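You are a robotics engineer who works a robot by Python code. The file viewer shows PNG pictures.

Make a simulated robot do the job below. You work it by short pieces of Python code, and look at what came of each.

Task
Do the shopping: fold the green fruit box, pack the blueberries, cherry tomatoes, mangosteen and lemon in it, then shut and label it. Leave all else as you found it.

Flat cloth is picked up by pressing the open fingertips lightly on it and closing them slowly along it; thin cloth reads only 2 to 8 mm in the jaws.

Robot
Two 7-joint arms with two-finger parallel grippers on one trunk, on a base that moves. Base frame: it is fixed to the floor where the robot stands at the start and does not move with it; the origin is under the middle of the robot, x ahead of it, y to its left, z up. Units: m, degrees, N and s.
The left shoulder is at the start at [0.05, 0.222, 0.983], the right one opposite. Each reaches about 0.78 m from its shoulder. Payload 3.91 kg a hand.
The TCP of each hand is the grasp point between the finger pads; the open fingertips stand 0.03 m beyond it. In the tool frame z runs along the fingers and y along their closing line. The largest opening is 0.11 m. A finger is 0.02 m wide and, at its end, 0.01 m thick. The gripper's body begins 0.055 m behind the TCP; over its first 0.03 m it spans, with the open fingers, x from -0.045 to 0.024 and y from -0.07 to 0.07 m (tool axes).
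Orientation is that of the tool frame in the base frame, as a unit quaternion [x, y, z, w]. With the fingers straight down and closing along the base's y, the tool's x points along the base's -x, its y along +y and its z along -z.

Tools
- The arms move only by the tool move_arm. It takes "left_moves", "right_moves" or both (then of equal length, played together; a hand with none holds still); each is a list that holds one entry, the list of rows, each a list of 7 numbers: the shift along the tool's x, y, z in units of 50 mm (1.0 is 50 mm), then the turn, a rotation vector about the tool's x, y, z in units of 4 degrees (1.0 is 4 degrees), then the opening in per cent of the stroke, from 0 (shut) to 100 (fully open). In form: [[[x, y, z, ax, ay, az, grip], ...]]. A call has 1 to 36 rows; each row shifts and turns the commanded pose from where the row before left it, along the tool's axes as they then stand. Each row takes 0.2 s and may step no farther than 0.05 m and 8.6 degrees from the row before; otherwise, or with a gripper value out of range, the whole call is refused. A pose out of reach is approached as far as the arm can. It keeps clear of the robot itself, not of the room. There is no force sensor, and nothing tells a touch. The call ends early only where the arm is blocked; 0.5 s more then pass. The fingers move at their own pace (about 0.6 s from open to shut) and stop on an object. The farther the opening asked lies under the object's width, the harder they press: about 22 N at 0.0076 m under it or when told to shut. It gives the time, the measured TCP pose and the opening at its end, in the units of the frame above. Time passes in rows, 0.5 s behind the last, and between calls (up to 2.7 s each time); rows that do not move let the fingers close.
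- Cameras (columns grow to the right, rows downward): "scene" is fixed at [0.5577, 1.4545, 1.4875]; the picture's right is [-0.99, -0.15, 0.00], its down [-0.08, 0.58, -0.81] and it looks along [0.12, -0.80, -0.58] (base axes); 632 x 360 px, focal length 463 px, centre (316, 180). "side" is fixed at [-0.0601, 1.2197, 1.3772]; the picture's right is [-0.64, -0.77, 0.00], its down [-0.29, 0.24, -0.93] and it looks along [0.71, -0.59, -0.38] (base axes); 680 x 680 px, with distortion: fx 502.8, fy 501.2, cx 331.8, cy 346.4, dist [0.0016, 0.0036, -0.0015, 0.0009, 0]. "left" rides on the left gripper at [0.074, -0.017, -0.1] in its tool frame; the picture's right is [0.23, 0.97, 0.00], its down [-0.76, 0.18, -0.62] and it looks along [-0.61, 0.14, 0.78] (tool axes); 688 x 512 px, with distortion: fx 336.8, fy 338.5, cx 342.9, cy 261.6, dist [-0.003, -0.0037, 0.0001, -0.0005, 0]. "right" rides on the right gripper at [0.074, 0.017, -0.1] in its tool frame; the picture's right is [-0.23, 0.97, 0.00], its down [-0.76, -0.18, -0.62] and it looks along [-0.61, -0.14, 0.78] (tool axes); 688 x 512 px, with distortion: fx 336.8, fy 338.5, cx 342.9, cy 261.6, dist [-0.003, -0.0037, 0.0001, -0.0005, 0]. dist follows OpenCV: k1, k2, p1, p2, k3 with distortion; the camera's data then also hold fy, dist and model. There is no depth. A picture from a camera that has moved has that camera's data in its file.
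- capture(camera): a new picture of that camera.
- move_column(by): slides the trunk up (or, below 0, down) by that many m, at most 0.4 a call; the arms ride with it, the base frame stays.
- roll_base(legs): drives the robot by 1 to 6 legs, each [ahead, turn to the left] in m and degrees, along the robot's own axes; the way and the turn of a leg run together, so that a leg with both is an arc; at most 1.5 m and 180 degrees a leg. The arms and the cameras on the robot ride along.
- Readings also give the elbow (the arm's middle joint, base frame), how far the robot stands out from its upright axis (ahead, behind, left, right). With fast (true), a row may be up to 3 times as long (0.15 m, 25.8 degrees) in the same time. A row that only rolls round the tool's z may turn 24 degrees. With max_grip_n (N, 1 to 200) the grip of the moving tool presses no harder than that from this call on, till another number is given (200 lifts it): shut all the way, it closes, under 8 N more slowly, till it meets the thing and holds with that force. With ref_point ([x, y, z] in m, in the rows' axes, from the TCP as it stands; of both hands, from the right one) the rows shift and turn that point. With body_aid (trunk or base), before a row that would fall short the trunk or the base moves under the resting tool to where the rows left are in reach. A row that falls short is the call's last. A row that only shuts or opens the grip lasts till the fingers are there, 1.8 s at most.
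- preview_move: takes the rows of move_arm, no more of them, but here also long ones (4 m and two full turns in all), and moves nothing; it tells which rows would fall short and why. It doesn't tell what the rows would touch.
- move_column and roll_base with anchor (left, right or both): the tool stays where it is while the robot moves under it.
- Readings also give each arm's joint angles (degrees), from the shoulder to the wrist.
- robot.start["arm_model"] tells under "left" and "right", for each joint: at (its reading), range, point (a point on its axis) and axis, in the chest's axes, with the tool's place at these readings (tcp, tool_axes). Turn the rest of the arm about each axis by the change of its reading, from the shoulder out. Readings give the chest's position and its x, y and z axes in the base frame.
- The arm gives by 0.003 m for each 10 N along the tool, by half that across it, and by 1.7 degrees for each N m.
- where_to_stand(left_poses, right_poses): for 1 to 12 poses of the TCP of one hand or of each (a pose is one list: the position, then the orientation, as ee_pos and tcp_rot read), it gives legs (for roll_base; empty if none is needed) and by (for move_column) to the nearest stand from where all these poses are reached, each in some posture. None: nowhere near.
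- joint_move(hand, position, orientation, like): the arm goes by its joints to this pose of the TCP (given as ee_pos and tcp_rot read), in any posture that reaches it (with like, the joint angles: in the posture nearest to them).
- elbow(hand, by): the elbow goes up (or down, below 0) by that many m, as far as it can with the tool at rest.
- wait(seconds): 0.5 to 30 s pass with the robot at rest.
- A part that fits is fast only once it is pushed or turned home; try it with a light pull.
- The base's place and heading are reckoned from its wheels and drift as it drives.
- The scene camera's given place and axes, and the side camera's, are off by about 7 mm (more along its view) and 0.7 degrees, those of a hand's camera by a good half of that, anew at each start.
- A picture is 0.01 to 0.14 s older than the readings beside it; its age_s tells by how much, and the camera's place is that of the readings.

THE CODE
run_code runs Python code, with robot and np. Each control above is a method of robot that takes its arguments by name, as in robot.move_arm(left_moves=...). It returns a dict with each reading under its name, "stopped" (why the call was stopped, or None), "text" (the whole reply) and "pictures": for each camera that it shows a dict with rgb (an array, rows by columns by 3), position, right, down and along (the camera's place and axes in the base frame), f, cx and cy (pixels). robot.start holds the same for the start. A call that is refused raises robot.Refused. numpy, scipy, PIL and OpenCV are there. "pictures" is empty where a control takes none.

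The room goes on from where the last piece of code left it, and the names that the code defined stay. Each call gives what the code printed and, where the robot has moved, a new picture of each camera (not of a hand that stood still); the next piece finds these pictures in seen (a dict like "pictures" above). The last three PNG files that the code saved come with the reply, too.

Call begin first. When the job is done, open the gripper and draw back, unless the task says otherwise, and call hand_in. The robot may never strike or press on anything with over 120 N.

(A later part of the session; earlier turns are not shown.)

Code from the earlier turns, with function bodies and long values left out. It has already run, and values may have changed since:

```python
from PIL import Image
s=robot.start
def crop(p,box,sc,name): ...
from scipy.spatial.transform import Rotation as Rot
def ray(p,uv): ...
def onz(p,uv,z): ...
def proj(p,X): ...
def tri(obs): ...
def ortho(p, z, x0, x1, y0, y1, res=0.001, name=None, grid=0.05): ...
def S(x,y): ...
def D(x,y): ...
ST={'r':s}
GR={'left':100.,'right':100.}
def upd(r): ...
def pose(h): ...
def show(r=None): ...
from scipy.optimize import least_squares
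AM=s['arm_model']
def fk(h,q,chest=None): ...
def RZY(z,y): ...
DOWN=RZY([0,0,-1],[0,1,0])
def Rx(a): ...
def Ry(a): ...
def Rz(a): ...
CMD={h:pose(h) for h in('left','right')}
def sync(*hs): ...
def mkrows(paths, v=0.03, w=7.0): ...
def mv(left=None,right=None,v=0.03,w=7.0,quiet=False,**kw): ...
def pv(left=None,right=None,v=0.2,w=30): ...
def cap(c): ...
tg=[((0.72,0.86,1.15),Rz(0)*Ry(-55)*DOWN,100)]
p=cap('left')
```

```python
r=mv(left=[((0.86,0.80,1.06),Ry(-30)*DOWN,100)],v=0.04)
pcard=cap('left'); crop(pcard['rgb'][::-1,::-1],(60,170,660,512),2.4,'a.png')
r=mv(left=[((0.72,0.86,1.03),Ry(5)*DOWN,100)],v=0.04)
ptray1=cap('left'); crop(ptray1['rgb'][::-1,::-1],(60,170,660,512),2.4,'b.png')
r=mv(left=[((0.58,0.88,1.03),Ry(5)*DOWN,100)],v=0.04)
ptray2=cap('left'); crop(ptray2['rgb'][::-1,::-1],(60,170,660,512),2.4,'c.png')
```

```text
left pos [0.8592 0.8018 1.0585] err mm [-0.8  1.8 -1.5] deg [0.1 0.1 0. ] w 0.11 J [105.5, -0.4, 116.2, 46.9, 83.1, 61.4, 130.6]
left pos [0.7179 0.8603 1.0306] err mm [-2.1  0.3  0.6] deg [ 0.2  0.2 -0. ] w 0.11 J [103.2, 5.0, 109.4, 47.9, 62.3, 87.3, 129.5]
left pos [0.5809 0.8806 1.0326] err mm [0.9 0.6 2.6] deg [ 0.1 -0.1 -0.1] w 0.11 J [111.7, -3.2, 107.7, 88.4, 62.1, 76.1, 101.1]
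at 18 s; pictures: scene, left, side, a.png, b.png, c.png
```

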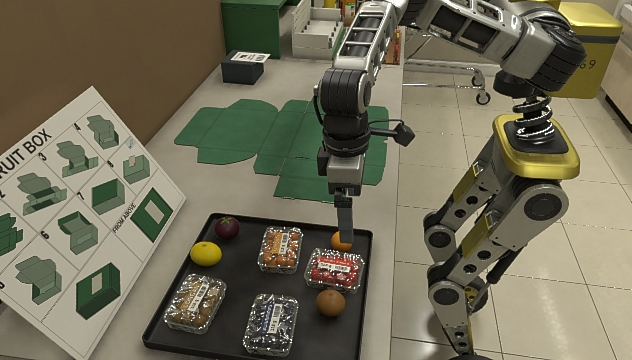

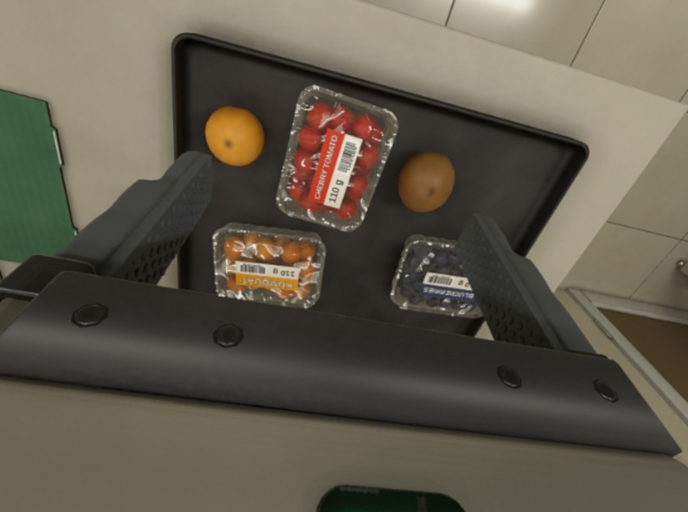

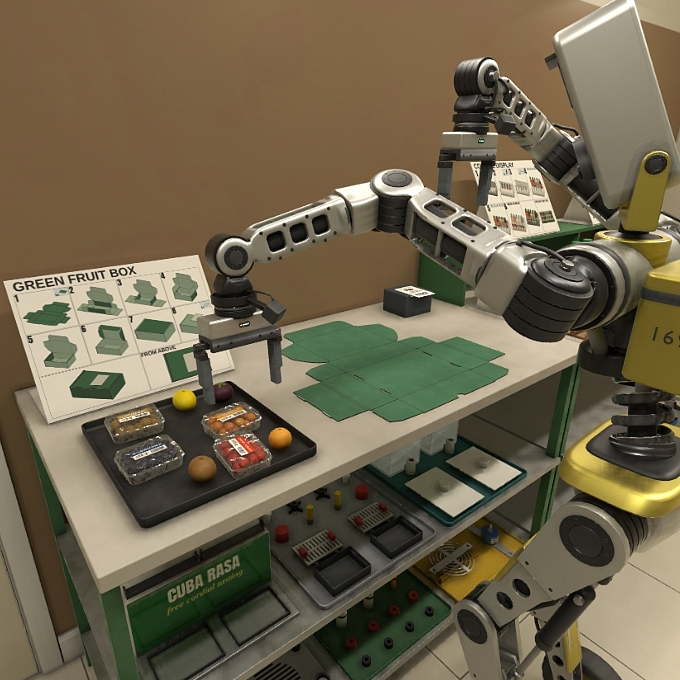

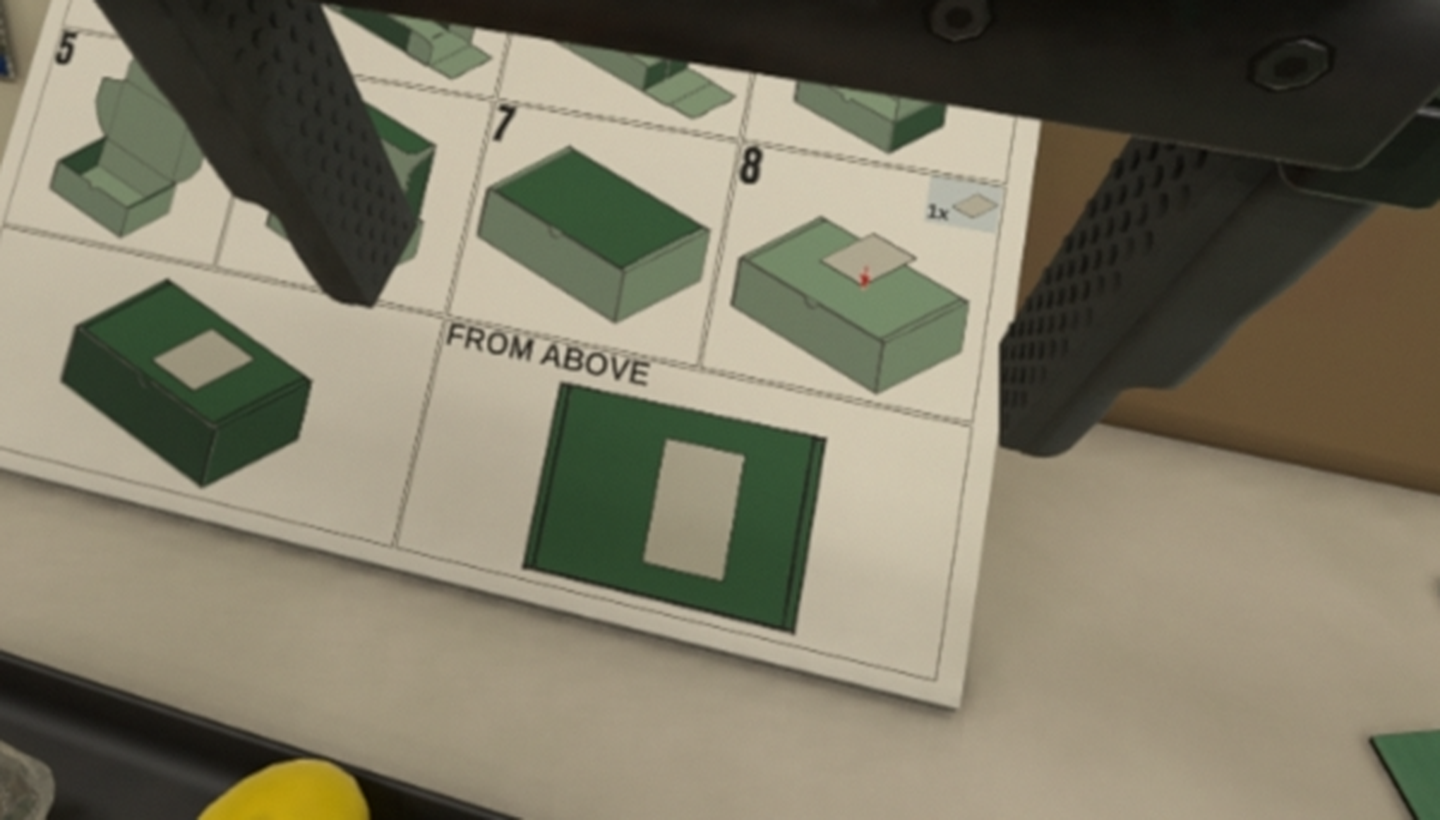

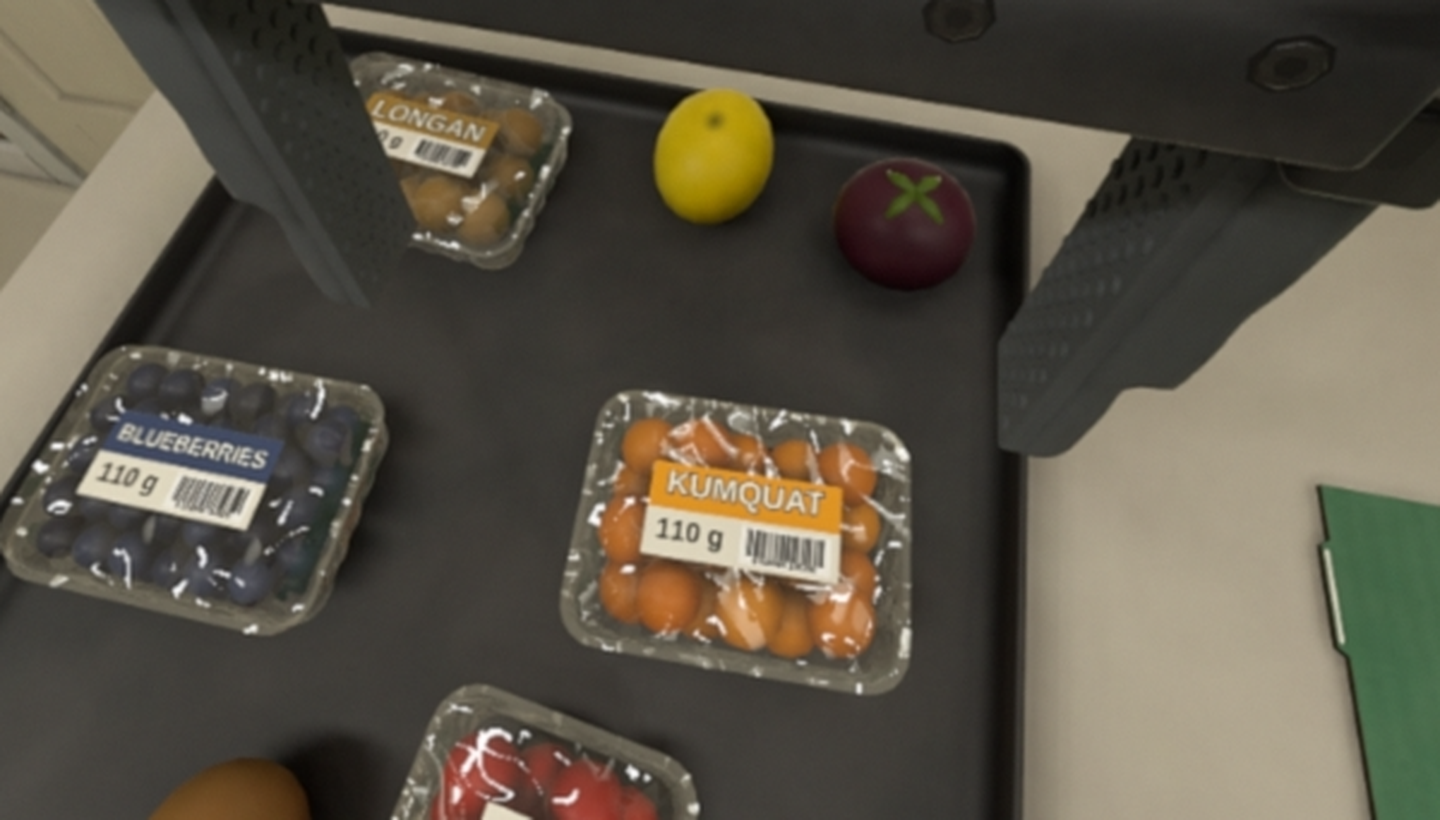

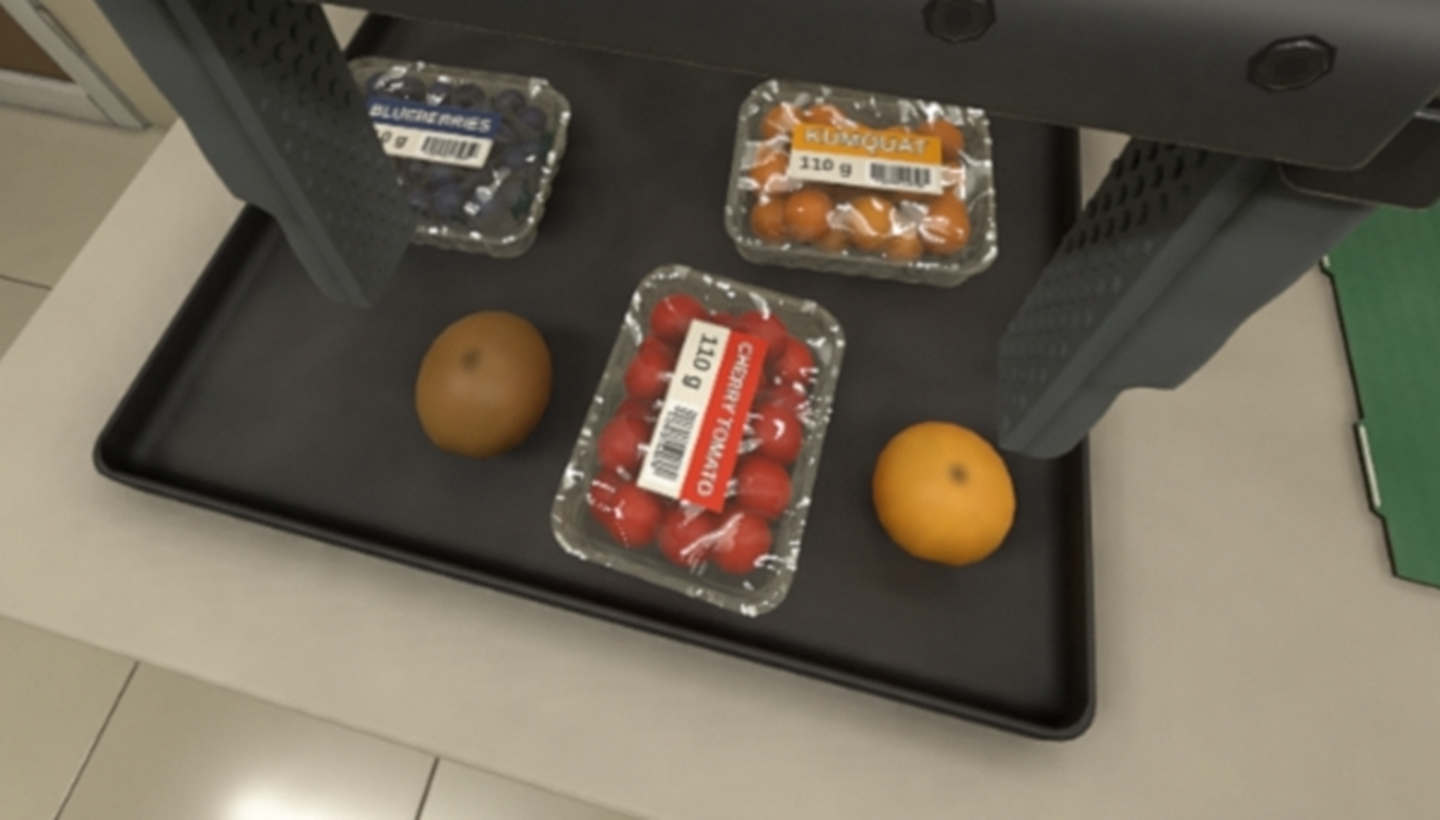

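```python
VIEWS=[]
r=mv(left=[((0.6,0.75,1.12),DOWN,100)],right=[((0.62,0.30,1.10),DOWN,100)],v=0.04)
r=upd(robot.wait(seconds=1.5)); print(pose('left')[0]-CMD['left'][0],pose('right')[0]-CMD['right'][0])
VIEWS.append(('right',cap('right'),pose('right')))
r=mv(right=[((0.74,0.30,1.05),Ry(-10)*DOWN,100)],v=0.04); upd(robot.wait(seconds=1)); print(pose('right')[0]-CMD['right'][0])
VIEWS.append(('right',cap('right'),pose('right')))
r=mv(right=[((0.66,0.12,1.0),Rz(60)*Ry(-15)*DOWN,100)],v=0.04); upd(robot.wait(seconds=1)); print(pose('right')[0]-CMD['right'][0])
VIEWS.append(('right',cap('right'),pose('right')))
for i,v in enumerate(VIEWS): crop(v[1]['rgb'],(0,0,688,340),2,'v%d.png'%i)
show()
```

```text
left pos [0.5996 0.7504 1.1206] err mm [-0.4  0.4  0.6] deg [0.2 0.5 0. ] w 0.11 J [139.0, -19.7, 126.4, 101.2, 45.3, 71.4, 120.1]
right pos [0.6205 0.2981 1.0982] err mm [ 0.5 -1.9 -1.8] deg [-0.1  0.2 -0.1] w 0.1099 J [110.7, 29.7, -95.0, 101.7, -71.2, 91.8, -107.1]
[-0.0006  0.0004  0.0004] [ 0.0001 -0.0023 -0.0003]
right pos [0.7396 0.301  1.0503] err mm [-0.4  1.   0.3] deg [-0.1  0.1 -0.2] w 0.1099 J [103.1, 22.3, -98.9, 80.7, -85.9, 83.3, -120.5]
[ 0.0006  0.0003 -0.0002]
!!! STOP/ERR None {'right': (array([0.021 , 0.0457, 0.0135]), array([ -0.4988,   0.9297, -16.1696]))}
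time: 26.3
left_ee_pos: [0.5996, 0.7506, 1.1207]
left_tcp_rot: [0.0, 1.0, 0.001, 0.001]
left_gripper_width: 0.11
left_joint angles: [139.4, -19.6, 126.5, 101.4, 45.4, 71.1, 119.9]
left_elbow: [0.4491, 0.5161, 1.3897]
right_ee_pos: [0.681, 0.1657, 1.0135]
right_tcp_rot: [-0.37, 0.921, 0.049, 0.112]
right_gripper_width: 0.1099
right_joint angles: [93.1, 55.9, -90.4, 105.5, -89.2, 77.8, -172.6]
right_elbow: [0.453, -0.076, 1.189]
right hand out of reach, approached as far as the arm can: row 7 (row 7: joint 7 at its end (1 is at the shoulder); short by 0.008 m and 3.0 degrees)
right joints allow a turn about the tool's z of: [340.0, 0.0]
trunk travel left (down, up): [-0.423, 0.06]
robot x, y, heading: [0.2091, 0.3766, 1.3]
stands out: [0.524, 0.293, 0.438, 0.52]
chest position: [0.2068, 0.3736, 1.1802]
chest axes: [[0.9997, 0.0247, 0.0], [-0.0247, 0.9997, -0.0001], [0.0, 0.0001, 1.0]]
right pos [0.681  0.1657 1.0135] err mm [21.  45.7 13.5] deg [ -0.5   0.9 -16.2] w 0.1099 J [93.1, 55.9, -90.4, 105.5, -89.2, 77.8, -172.6]
Traceback (most recent call last):
  File "code10", line 8, in <module>
    r=mv(right=[((0.66,0.12,1.0),Rz(60)*Ry(-15)*DOWN,100)],v=0.04); upd(robot.wait(seconds=1)); print(pose('right')[0]-CMD['right'][0])
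  File "code7", line 60, in mv
    if not ok: raise RuntimeError('move fell short')
               ^^^^^^^^^^^^^^^^^^^^^^^^^^^^^^^^^^^^^
RuntimeError: move fell short
at 26 s; pictures: scene, right, left, side
```

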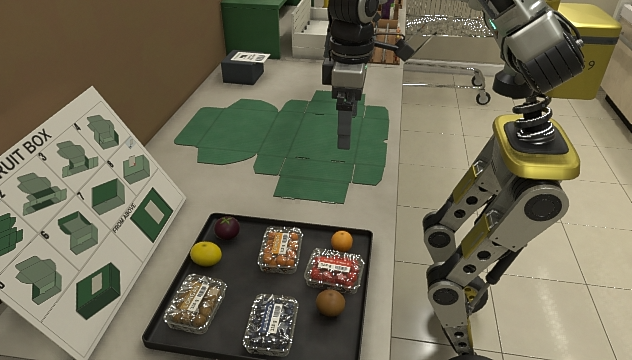

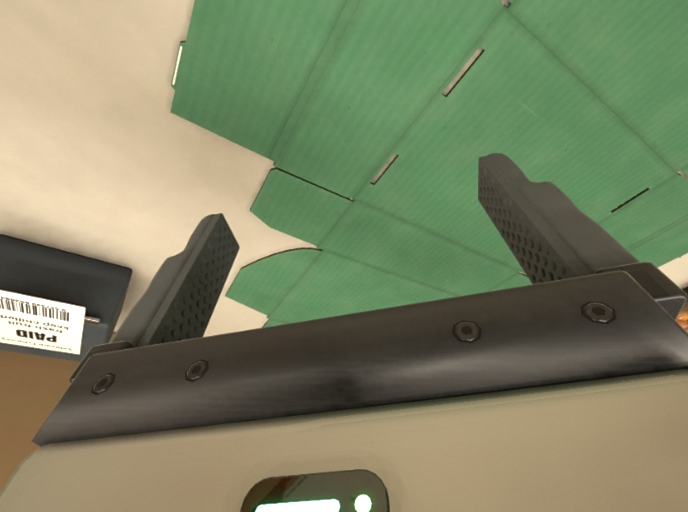

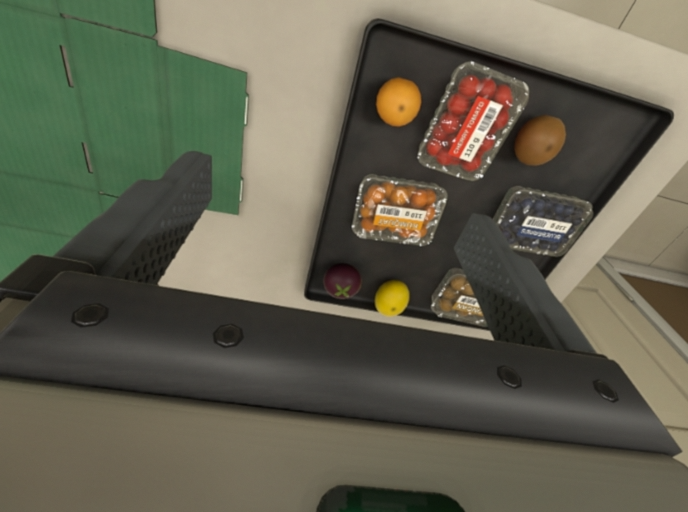

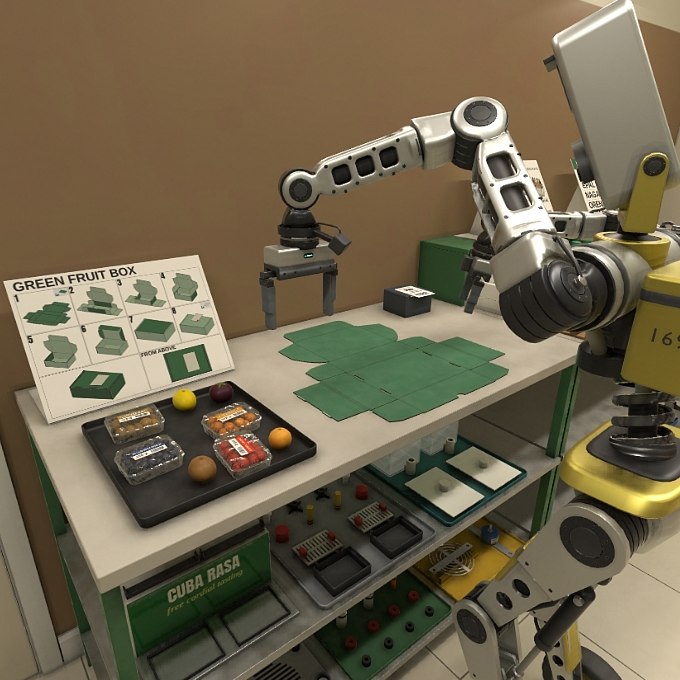

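```python
VIEWS.append(('right',cap('right'),pose('right')))
r=mv(right=[((0.68,0.36,1.08),Rz(-90)*Ry(15)*DOWN,100)],v=0.04); upd(robot.wait(seconds=1))
VIEWS.append(('right',cap('right'),pose('right')))
r=mv(right=[((0.62,0.0,1.12),Rz(-40)*DOWN,100)],v=0.04)
r=mv(left=[((0.62,0.44,1.10),DOWN,100)],v=0.04); upd(robot.wait(seconds=1))
VIEWS.append(('left',cap('left'),pose('left')))
r=mv(left=[((0.74,0.44,1.05),Ry(-10)*DOWN,100)],v=0.04); upd(robot.wait(seconds=1))
VIEWS.append(('left',cap('left'),pose('left')))
r=mv(left=[((0.68,0.38,1.08),Rz(90)*Ry(15)*DOWN,100)],v=0.04); upd(robot.wait(seconds=1))
VIEWS.append(('left',cap('left'),pose('left')))
r=mv(left=[((0.62,0.72,1.12),Rz(40)*DOWN,100)],v=0.04)
ims=[ortho(v[1],0.852,0.48,1.12,0.03,0.70,0.001) for v in VIEWS]
Image.fromarray(np.vstack([np.hstack(ims[0:2]),np.hstack(ims[2:4])])).save('a.png')
Image.fromarray(np.vstack([np.hstack(ims[4:6]),np.hstack([ims[6],ims[6]*0])])).save('b.png')
```

```text
right pos [0.6821 0.363  1.0812] err mm [2.1 3.  1.2] deg [-0.4  0.3 -0.1] w 0.1099 J [102.1, 22.6, -91.2, 85.5, -72.5, 81.2, -25.5]
right pos [0.6187 0.0018 1.1202] err mm [-1.3  1.8  0.2] deg [ 0.1  0.2 -0.2] w 0.1099 J [108.7, 71.6, -87.8, 99.2, -80.4, 108.8, -109.0]
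!!! STOP/ERR None {'left': (array([-0.0146,  0.2305,  0.0133]), array([0.2292, 0.1146, 0.1146]))}
time: 35.6
left_ee_pos: [0.6054, 0.6705, 1.1133]
left_tcp_rot: [-0.001, 1.0, 0.002, -0.001]
left_gripper_width: 0.11
left_joint angles: [151.1, -22.5, 146.6, 107.0, 37.3, 63.4, 136.8]
left_elbow: [0.4058, 0.4976, 1.4193]
left hand out of reach, approached as far as the arm can: row 3 (row 3: the arm would meet the robot's body; short by 0.037 m and 0.0 degrees)
right_ee_pos: [0.6185, 0.002, 1.1202]
right_tcp_rot: [0.345, 0.939, -0.001, -0.002]
right_gripper_width: 0.1099
right_joint angles: [108.5, 71.7, -88.0, 99.5, -80.5, 108.5, -108.9]
right_elbow: [0.3772, -0.1212, 1.2188]
left joints allow a turn about the tool's z of: [310.0, 0.0]
trunk travel left (down, up): [-0.423, 0.06]
robot x, y, heading: [0.2091, 0.3766, 1.3]
stands out: [0.458, 0.293, 0.358, 0.559]
chest position: [0.2072, 0.3737, 1.1822]
chest axes: [[0.9997, 0.0247, -0.0001], [-0.0247, 0.9997, -0.0002], [0.0001, 0.0002, 1.0]]
left pos [0.6054 0.6705 1.1133] err mm [-14.6 230.5  13.3] deg [0.2 0.1 0.1] w 0.11 J [151.1, -22.5, 146.6, 107.0, 37.3, 63.4, 136.8]
Traceback (most recent call last):
  File "code11", line 6, in <module>
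    r=mv(left=[((0.62,0.44,1.10),DOWN,100)],v=0.04); upd(robot.wait(seconds=1))
  File "code7", line 60, in mv
    if not ok: raise RuntimeError('move fell short')
               ^^^^^^^^^^^^^^^^^^^^^^^^^^^^^^^^^^^^^
RuntimeError: move fell short
at 36 s; pictures: scene, right, left, side
```

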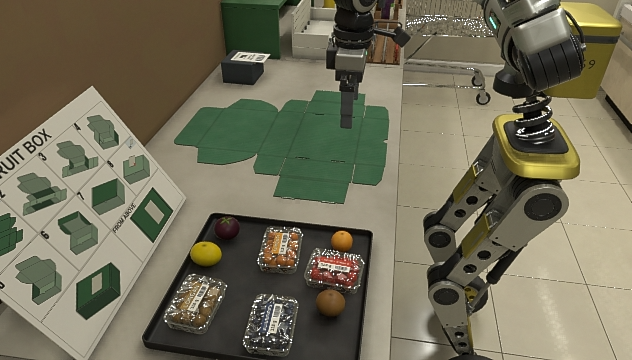

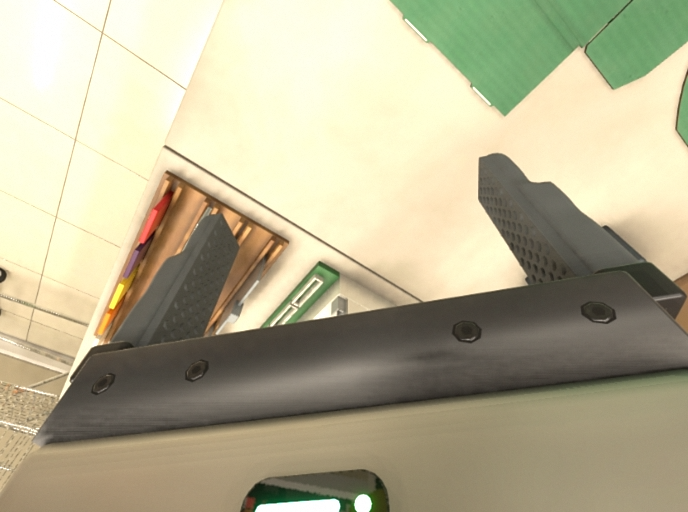

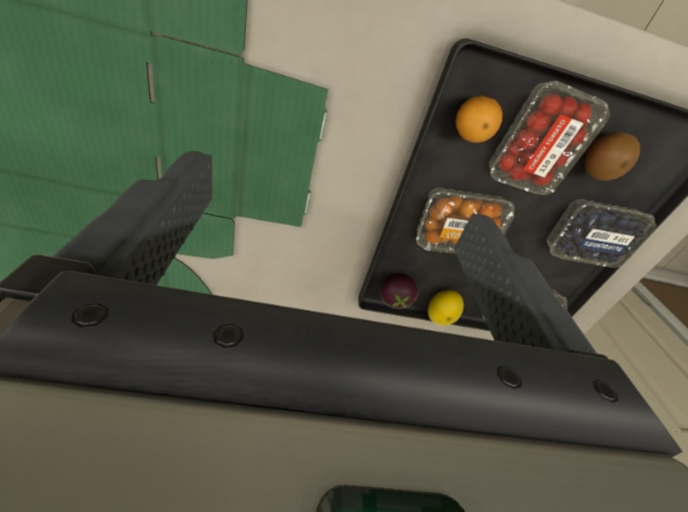

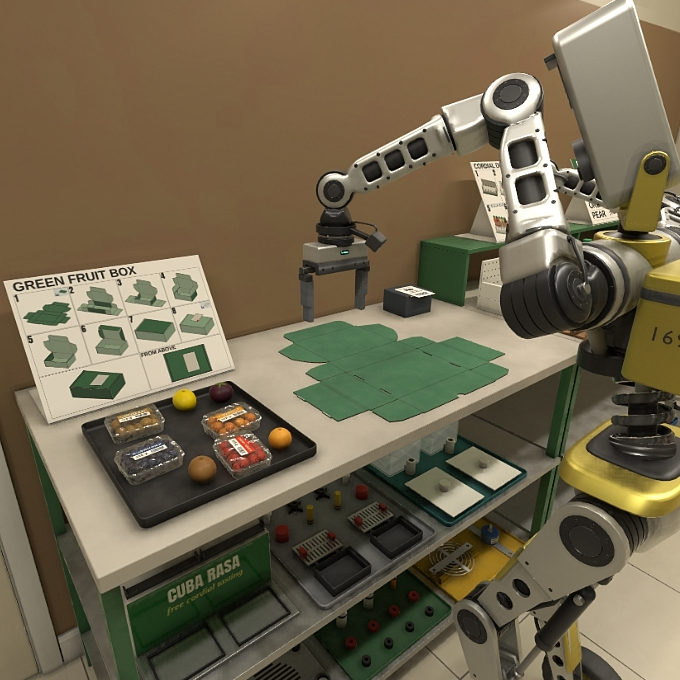

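```python
def ik(h,P,R,q0,wq=0.0005,chest=None):
    lo=np.array([a for a,b in AM[h]['range']])+1; hi=np.array([b for a,b in AM[h]['range']])-1
    Rm=R.as_matrix(); q0=np.clip(np.array(q0,float),lo+0.1,hi-0.1)
    def f(q):
        p,Rr,_=fk(h,q,chest)
        return np.r_[(p-P)*10,Rot.from_matrix(Rr@Rm.T).as_rotvec()*2,wq*np.radians(q-q0)*10]
    o=least_squares(f,q0,bounds=(lo,hi),x_scale=57.)
    return o.x,np.linalg.norm(o.fun[:3])/10,np.degrees(np.linalg.norm(o.fun[3:6])/2)
def jm(h,P,R,like=None):
    kw={} if like is None else {'like':[float(x) for x in like]}
    r=upd(robot.joint_move(hand=h,position=[float(x) for x in P],orientation=[float(x) for x in R.as_quat()],**kw))
    CMD[h]=(np.array(P,float),R)
    print(h,'jm',r['stopped'],pose(h)[0],'err',np.round((pose(h)[0]-CMD[h][0])*1000,1),np.round(np.degrees((pose(h)[1]*R.inv()).as_rotvec()),1),r[h+'_joint angles'])
    if r['stopped'] or np.linalg.norm(pose(h)[0]-CMD[h][0])>0.01: print(r['text']); sync(h); raise RuntimeError('jm')
q,e1,e2=ik('left',np.array((0.62,0.6,1.12)),DOWN,[105,45,85,100,72,95,100]); print(q,e1,e2)
jm('left',(0.62,0.6,1.12),DOWN,q)
r=mv(left=[((0.62,0.44,1.10),DOWN,100)],v=0.04); upd(robot.wait(seconds=1))
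VIEWS.append(('left',cap('left'),pose('left')))
r=mv(left=[((0.74,0.44,1.05),Ry(-10)*DOWN,100)],v=0.04); upd(robot.wait(seconds=1))
VIEWS.append(('left',cap('left'),pose('left')))
r=mv(left=[((0.68,0.38,1.08),Rz(90)*Ry(15)*DOWN,100)],v=0.04); upd(robot.wait(seconds=1))
VIEWS.append(('left',cap('left'),pose('left')))
r=mv(left=[((0.62,0.66,1.10),Rz(40)*DOWN,100)],v=0.04)
ims=[ortho(v[1],0.852,0.48,1.12,0.03,0.70,0.001) for v in VIEWS]
Image.fromarray(np.vstack([np.hstack(ims[0:2]),np.hstack(ims[2:4])])).save('a.png')
Image.fromarray(np.vstack([np.hstack(ims[4:6]),np.hstack([ims[6],ims[6]*0])])).save('b.png')
```

```text
[146.243  -22.     146.      96.8286  42.523   75.9756 139.9985] 0.035323589308526714 9.210022340344544
Traceback (most recent call last):
  File "code12", line 17, in <module>
    jm('left',(0.62,0.6,1.12),DOWN,q)
    ~~^^^^^^^^^^^^^^^^^^^^^^^^^^^^^^^
  File "code12", line 12, in jm
    r=upd(robot.joint_move(hand=h,position=[float(x) for x in P],orientation=[float(x) for x in R.as_quat()],**kw))
          ~~~~~~~~~~~~~~~~^^^^^^^^^^^^^^^^^^^^^^^^^^^^^^^^^^^^^^^^^^^^^^^^^^^^^^^^^^^^^^^^^^^^^^^^^^^^^^^^^^^^^^^^
Refused: it found no way there; nothing moved
at 36 s; pictures: scene, side
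```

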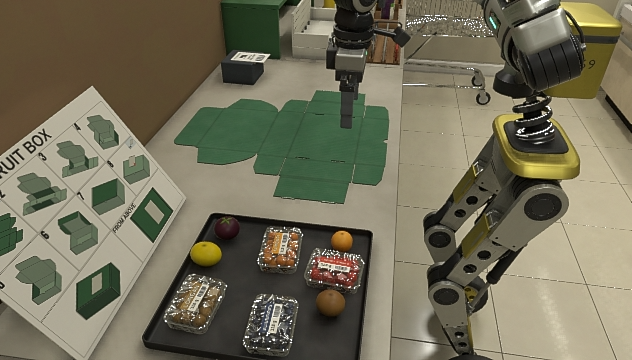

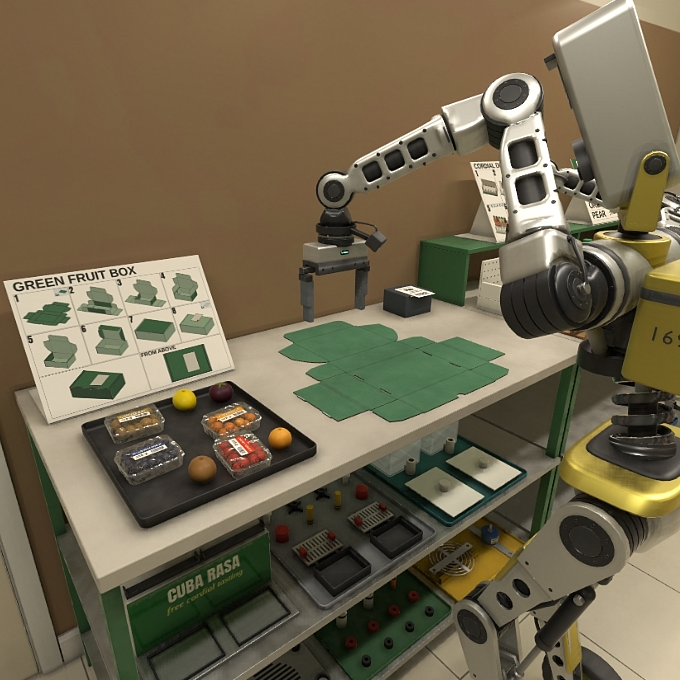

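```python
for seed in ([110,30,-95,100,-71,92,-107],[110,30,-95,100,109,-92,73],[110,30,-95,100,-71,92,70]):
    print(ik('left',np.array((0.62,0.6,1.12)),DOWN,seed))
for seed in ([110,30,-95,100,-71,92,-107],[110,30,-95,100,109,-92,73]):
    print(ik('right',np.array((0.62,0.15,1.12)),DOWN,seed))
```

```text
(array([ 112.7177,   50.1465,  -94.6061,  104.5723,  -72.635 ,   98.7617, -126.2439]), np.float64(4.6686601228977525e-07), np.float64(0.00014265070897910803))
(array([112.7234,  50.1514, -94.6006, 104.5493, 107.3701, -98.7677,  53.7314]), np.float64(4.6707508339933646e-07), np.float64(0.00014279141775285227))
(array([ 138.6148,   34.1918, -146.    ,   82.4733,  -31.9545,   81.5037,  171.    ]), np.float64(0.05096438349904312), np.float64(32.13755069379674))
(array([ 113.3755,   54.1411,  -94.6362,  107.2715,  -72.5946,   99.5423, -124.5481]), np.float64(5.351883885922158e-07), np.float64(0.0001444767338360305))
(array([113.3789,  54.1428, -94.6373, 107.2734, 107.4104, -99.5504,  55.4618]), np.float64(5.351686435124259e-07), np.float64(0.00014441220807974618))
at 36 s; pictures: none, as the robot has not moved
```

```python
r=mv(left=[((0.55,0.95,1.22),Rz(30)*DOWN,100)],v=0.04)
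Pt=np.array((0.55,0.9,1.22)); Rt=Rz(30)*DOWN
for seed in ([110,70,-95,80,109,-92,73],[110,70,-95,80,-71,92,-107]):
    q,e1,e2=ik('left',Pt,Rt,seed); print(q,e1,e2)
    try:
        jm('left',Pt,Rt,q); break
    except robot.Refused as e: print(e)
show()
```

```text
left pos [0.5482 0.9502 1.218 ] err mm [-1.8  0.2 -2. ] deg [-0.3  0.2  0. ] w 0.11 J [143.3, 14.0, 113.9, 65.1, 27.9, 87.3, 143.4]
[ 164.9332   69.7939 -142.7788   77.1469  105.8371 -114.       28.2765] 4.238542071528607e-06 0.0005710007969030384
it found no way there; nothing moved
[ 164.9029   69.7995 -142.7518   77.1678  -74.1658  114.     -151.6983] 4.237255793502822e-06 0.0005712879308737968
it found no way there; nothing moved
t 37.7 stopped None base [0.2091, 0.3766, 1.3] chest [0.2071, 0.3735, 1.1818] out [0.458, 0.293, 0.636, 0.559]
  left [0.5482 0.9502 1.218 ] z [-0.003 -0.005 -1.   ] y [-0.5    0.866 -0.003] w 0.11 J [143.3, 14.0, 113.9, 65.1, 27.9, 87.3, 143.4] elb [0.4252, 0.6926, 1.405]
  right [0.6192 0.0009 1.1201] z [-0.004 -0.    -1.   ] y [ 0.647  0.762 -0.003] w 0.1099 J [108.5, 71.8, -88.0, 99.5, -80.5, 108.5, -108.9] elb [0.3759, -0.12, 1.2142]
at 38 s; pictures: scene, left, side
```

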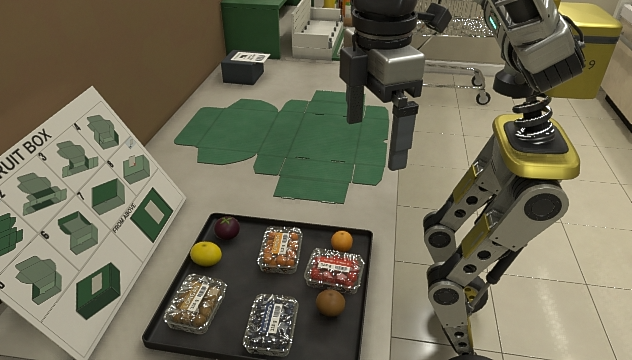

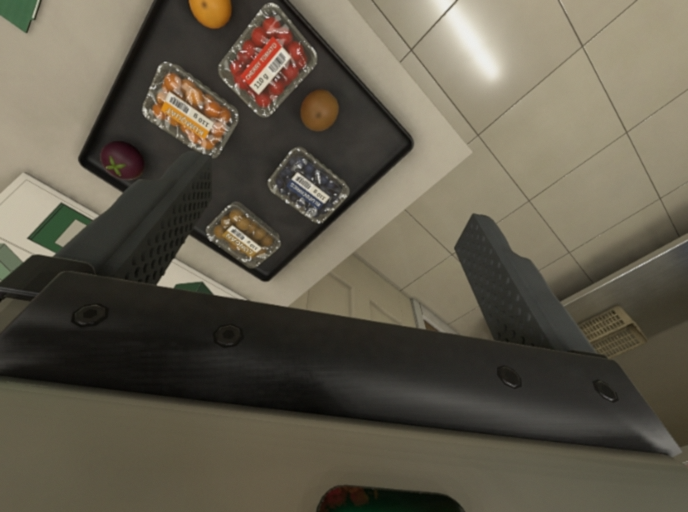

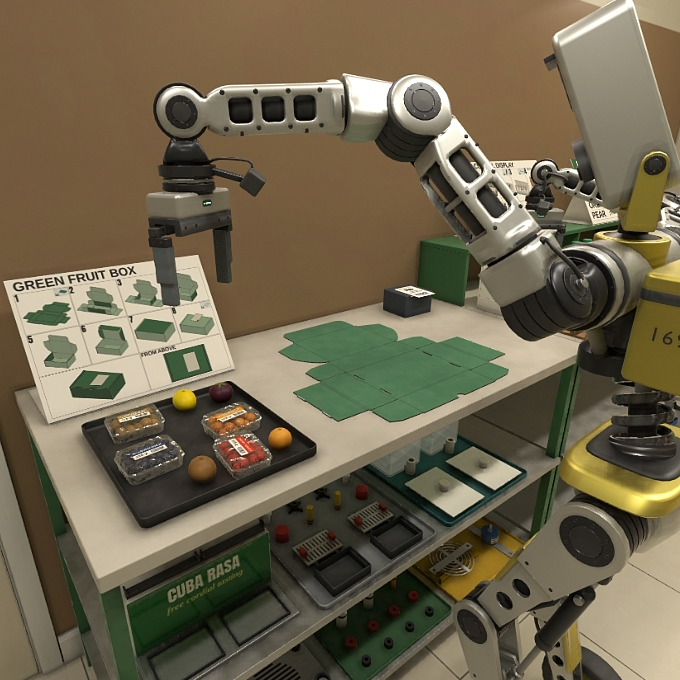

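```python
def jq(h,q):
    p,R,pts=fk(h,q); jm(h,p,Rot.from_matrix(R),q)
WL=[[115,40,114,35,40,35,110],[105,48,45,30,65,12,85],[105,50,-30,30,90,-15,60],[112,55,-90,50,107,-50,50],[113,58,-95,85,107,-90,50]]
q0=np.array(ST['r']['left_joint angles'])
for q in WL:
    for t in(0.5,1):
        p,R,pts=fk('left',q0+(np.array(q)-q0)*t); print(p,pts[3],pts[5])
    q0=np.array(q)
```

```text
[0.5926 1.0916 1.1573] [0.4521 0.7533 1.3377] [0.5704 1.0165 1.3304]
[0.5961 1.2137 1.1324] [0.4459 0.8071 1.2658] [0.5574 1.073  1.2542]
[0.4984 1.2843 1.2713] [0.4332 0.8224 1.2538] [0.5007 1.0978 1.3076]
[0.5066 1.2679 1.4145] [0.4244 0.8319 1.2443] [0.4982 1.0865 1.3586]
[0.6138 1.1683 1.5305] [0.4275 0.8277 1.251 ] [0.5421 1.0371 1.4132]
[0.7576 1.0538 1.5088] [0.4337 0.823  1.2501] [0.6093 0.9853 1.4118]
[0.8311 0.931  1.4468] [0.4276 0.8269 1.2532] [0.6437 0.9279 1.4158]
[0.8515 0.8572 1.2767] [0.4193 0.8334 1.2519] [0.6824 0.8849 1.3588]
[0.7947 0.7527 1.2068] [0.4132 0.8381 1.2503] [0.6827 0.8095 1.3494]
[0.6993 0.6963 1.1469] [0.407  0.8426 1.2485] [0.663  0.7365 1.329 ]
at 38 s; pictures: none, as the robot has not moved
```

```python
for q in WL: jq('left',q)
WR=[[110,62,-90,75,-70,55,-105],[110,58,-92,70,-20,10,-60],[110,58,-92,70,60,-20,10],[112,58,-94,75,107,-55,50],[113,58,-95,85,107,-90,50]]
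q0=np.array(ST['r']['right_joint angles'])
for q in WR:
    for t in(0.5,1):
        p,R,pts=fk('right',q0+(np.array(q)-q0)*t); print(p,pts[3],pts[5])
    q0=np.array(q)
```

```text
left jm None [0.5973 1.2136 1.1329] err [ 1.2 -0.1  0.5] [ 0.1  0.1 -0.3] [117.0, 40.3, 117.5, 35.7, 33.7, 33.7, 111.7]
left jm None [0.507  1.2679 1.415 ] err [0.5 0.1 0.5] [ 0.1 -0.   0.1] [107.1, 47.5, 47.6, 29.0, 56.8, 11.4, 89.0]
left jm None [0.7576 1.0537 1.507 ] err [ 0.3 -0.5  0.2] [ 0.  -0.1  0.1] [104.4, 49.2, -26.1, 30.1, 86.1, -15.8, 60.6]
left jm None [0.8512 0.857  1.2756] err [ 0.2 -0.6  0.5] [ 0.   0.2 -0.1] [108.3, 54.9, -82.2, 50.2, 101.7, -52.5, 50.8]
left jm None [0.699  0.695  1.1449] err [-0.2 -1.5 -0.4] [0.1 0.  0.2] [110.1, 58.1, -90.1, 85.1, 105.1, -92.1, 50.9]
[0.7252 0.0349 1.1523] [ 0.3986 -0.1101  1.222 ] [ 0.6558 -0.0225  1.3196]
[0.8215 0.0343 1.2224] [ 0.4182 -0.0974  1.2302] [ 0.6849 -0.0455  1.3276]
[0.8495 0.0662 1.303 ] [ 0.4264 -0.0916  1.2329] [ 0.6951 -0.0421  1.326 ]
[0.8748 0.0347 1.3679] [ 0.4344 -0.0855  1.2355] [ 0.705  -0.0385  1.3244]
[ 0.8851 -0.01    1.3778] [ 0.4344 -0.0855  1.2355] [ 0.705  -0.0385  1.3244]
[ 0.8947 -0.0295  1.3279] [ 0.4344 -0.0855  1.2355] [ 0.705  -0.0385  1.3244]
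[ 0.8793 -0.0001  1.264 ] [ 0.4334 -0.0855  1.238 ] [ 0.7018 -0.0263  1.3264]
[0.831  0.0588 1.2133] [ 0.4324 -0.0855  1.2405] [ 0.6982 -0.0142  1.3279]
[0.7773 0.0752 1.1699] [ 0.4319 -0.0855  1.2418] [0.691  0.0098 1.3261]
[0.7163 0.075  1.1413] [ 0.4314 -0.0856  1.243 ] [0.682  0.033  1.3235]
at 49 s; pictures: scene, left, side
```

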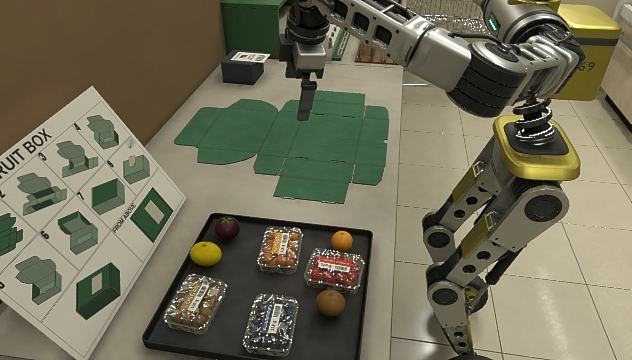

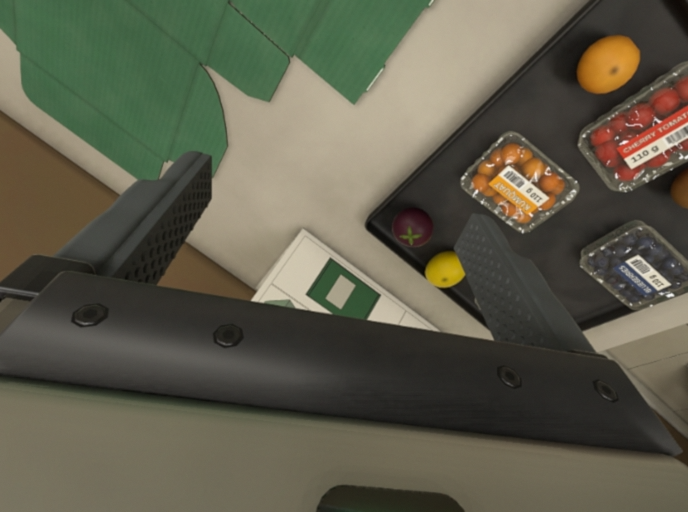

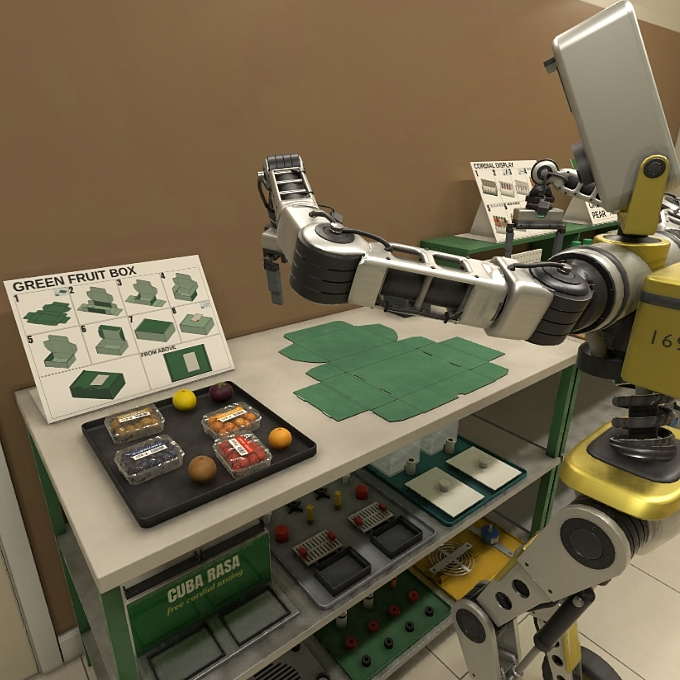

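```python
for q in WR: jq('right',q)
r=mv(right=[((0.62,0.05,1.10),Rz(30)*DOWN,100)],v=0.04)
r=mv(left=[((0.62,0.44,1.10),DOWN,100)],v=0.04); upd(robot.wait(seconds=1))
VIEWS.append(('left',cap('left'),pose('left')))
r=mv(left=[((0.74,0.44,1.05),Ry(-10)*DOWN,100)],v=0.04); upd(robot.wait(seconds=1))
VIEWS.append(('left',cap('left'),pose('left')))
r=mv(left=[((0.68,0.50,1.08),Rz(-90)*Ry(0)*DOWN,100)],v=0.04); upd(robot.wait(seconds=1))
VIEWS.append(('left',cap('left'),pose('left')))
r=mv(left=[((0.62,0.66,1.10),Rz(-40)*DOWN,100)],v=0.04)
ims=[ortho(v[1],0.852,0.48,1.12,0.03,0.70,0.001) for v in VIEWS]
Image.fromarray(np.vstack([np.hstack(ims[0:2]),np.hstack(ims[2:4])])).save('a.png')
Image.fromarray(np.vstack([np.hstack(ims[4:6]),np.hstack([ims[6],ims[6]*0])])).save('b.png')
```

```text
right jm None [0.8218 0.0338 1.2233] err [ 0.3 -0.5  0.9] [ 0.2 -0.1  0.3] [109.6, 61.8, -89.6, 74.3, -69.5, 55.1, -105.7]
right jm None [0.8739 0.0342 1.3694] err [-0.7 -0.6  1. ] [-0.1  0.2 -0. ] [108.8, 57.9, -90.1, 69.7, -24.6, 10.4, -56.3]
right jm None [ 0.894  -0.0299  1.3283] err [-0.5 -0.4 -0. ] [0.3 0.1 0. ] [107.1, 58.0, -88.0, 69.8, 59.7, -20.8, 8.5]
right jm None [0.8302 0.0587 1.2162] err [-0.4 -0.7 -1.3] [ 0.  -0.   0.1] [110.2, 57.9, -91.0, 74.8, 105.6, -56.1, 50.2]
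right jm None [0.7147 0.075  1.1425] err [-0.5 -0.  -1. ] [ 0.2 -0.2  0. ] [112.7, 58.2, -94.7, 85.1, 107.0, -89.9, 49.8]
right pos [0.6196 0.0502 1.0981] err mm [-0.4  0.2 -1.9] deg [-0.3  0.1  0. ] w 0.1099 J [110.4, 68.1, -93.8, 105.0, 101.2, -102.8, 9.3]
left pos [0.6176 0.438  1.1015] err mm [-2.4 -2.   1.5] deg [-0.1  0.   0.2] w 0.11 J [108.6, 24.1, -91.7, 97.8, 107.8, -93.5, 72.7]
left pos [0.7383 0.4408 1.0478] err mm [-1.7  0.8 -2.2] deg [0.1 0.4 0.1] w 0.11 J [102.0, 17.0, -97.8, 76.6, 93.9, -83.5, 57.9]
left pos [0.6814 0.5006 1.0791] err mm [ 1.4  0.6 -0.9] deg [ 0.2 -0.  -0.2] w 0.11 J [102.8, 29.4, -91.3, 88.4, 100.9, -95.3, -32.3]
left pos [0.6207 0.6606 1.0996] err mm [ 0.7  0.6 -0.4] deg [0.1 0.1 0.4] w 0.11 J [109.2, 59.1, -93.6, 104.6, 102.9, -100.0, 5.2]
at 72 s; pictures: scene, right, left, side, a.png, b.png
```

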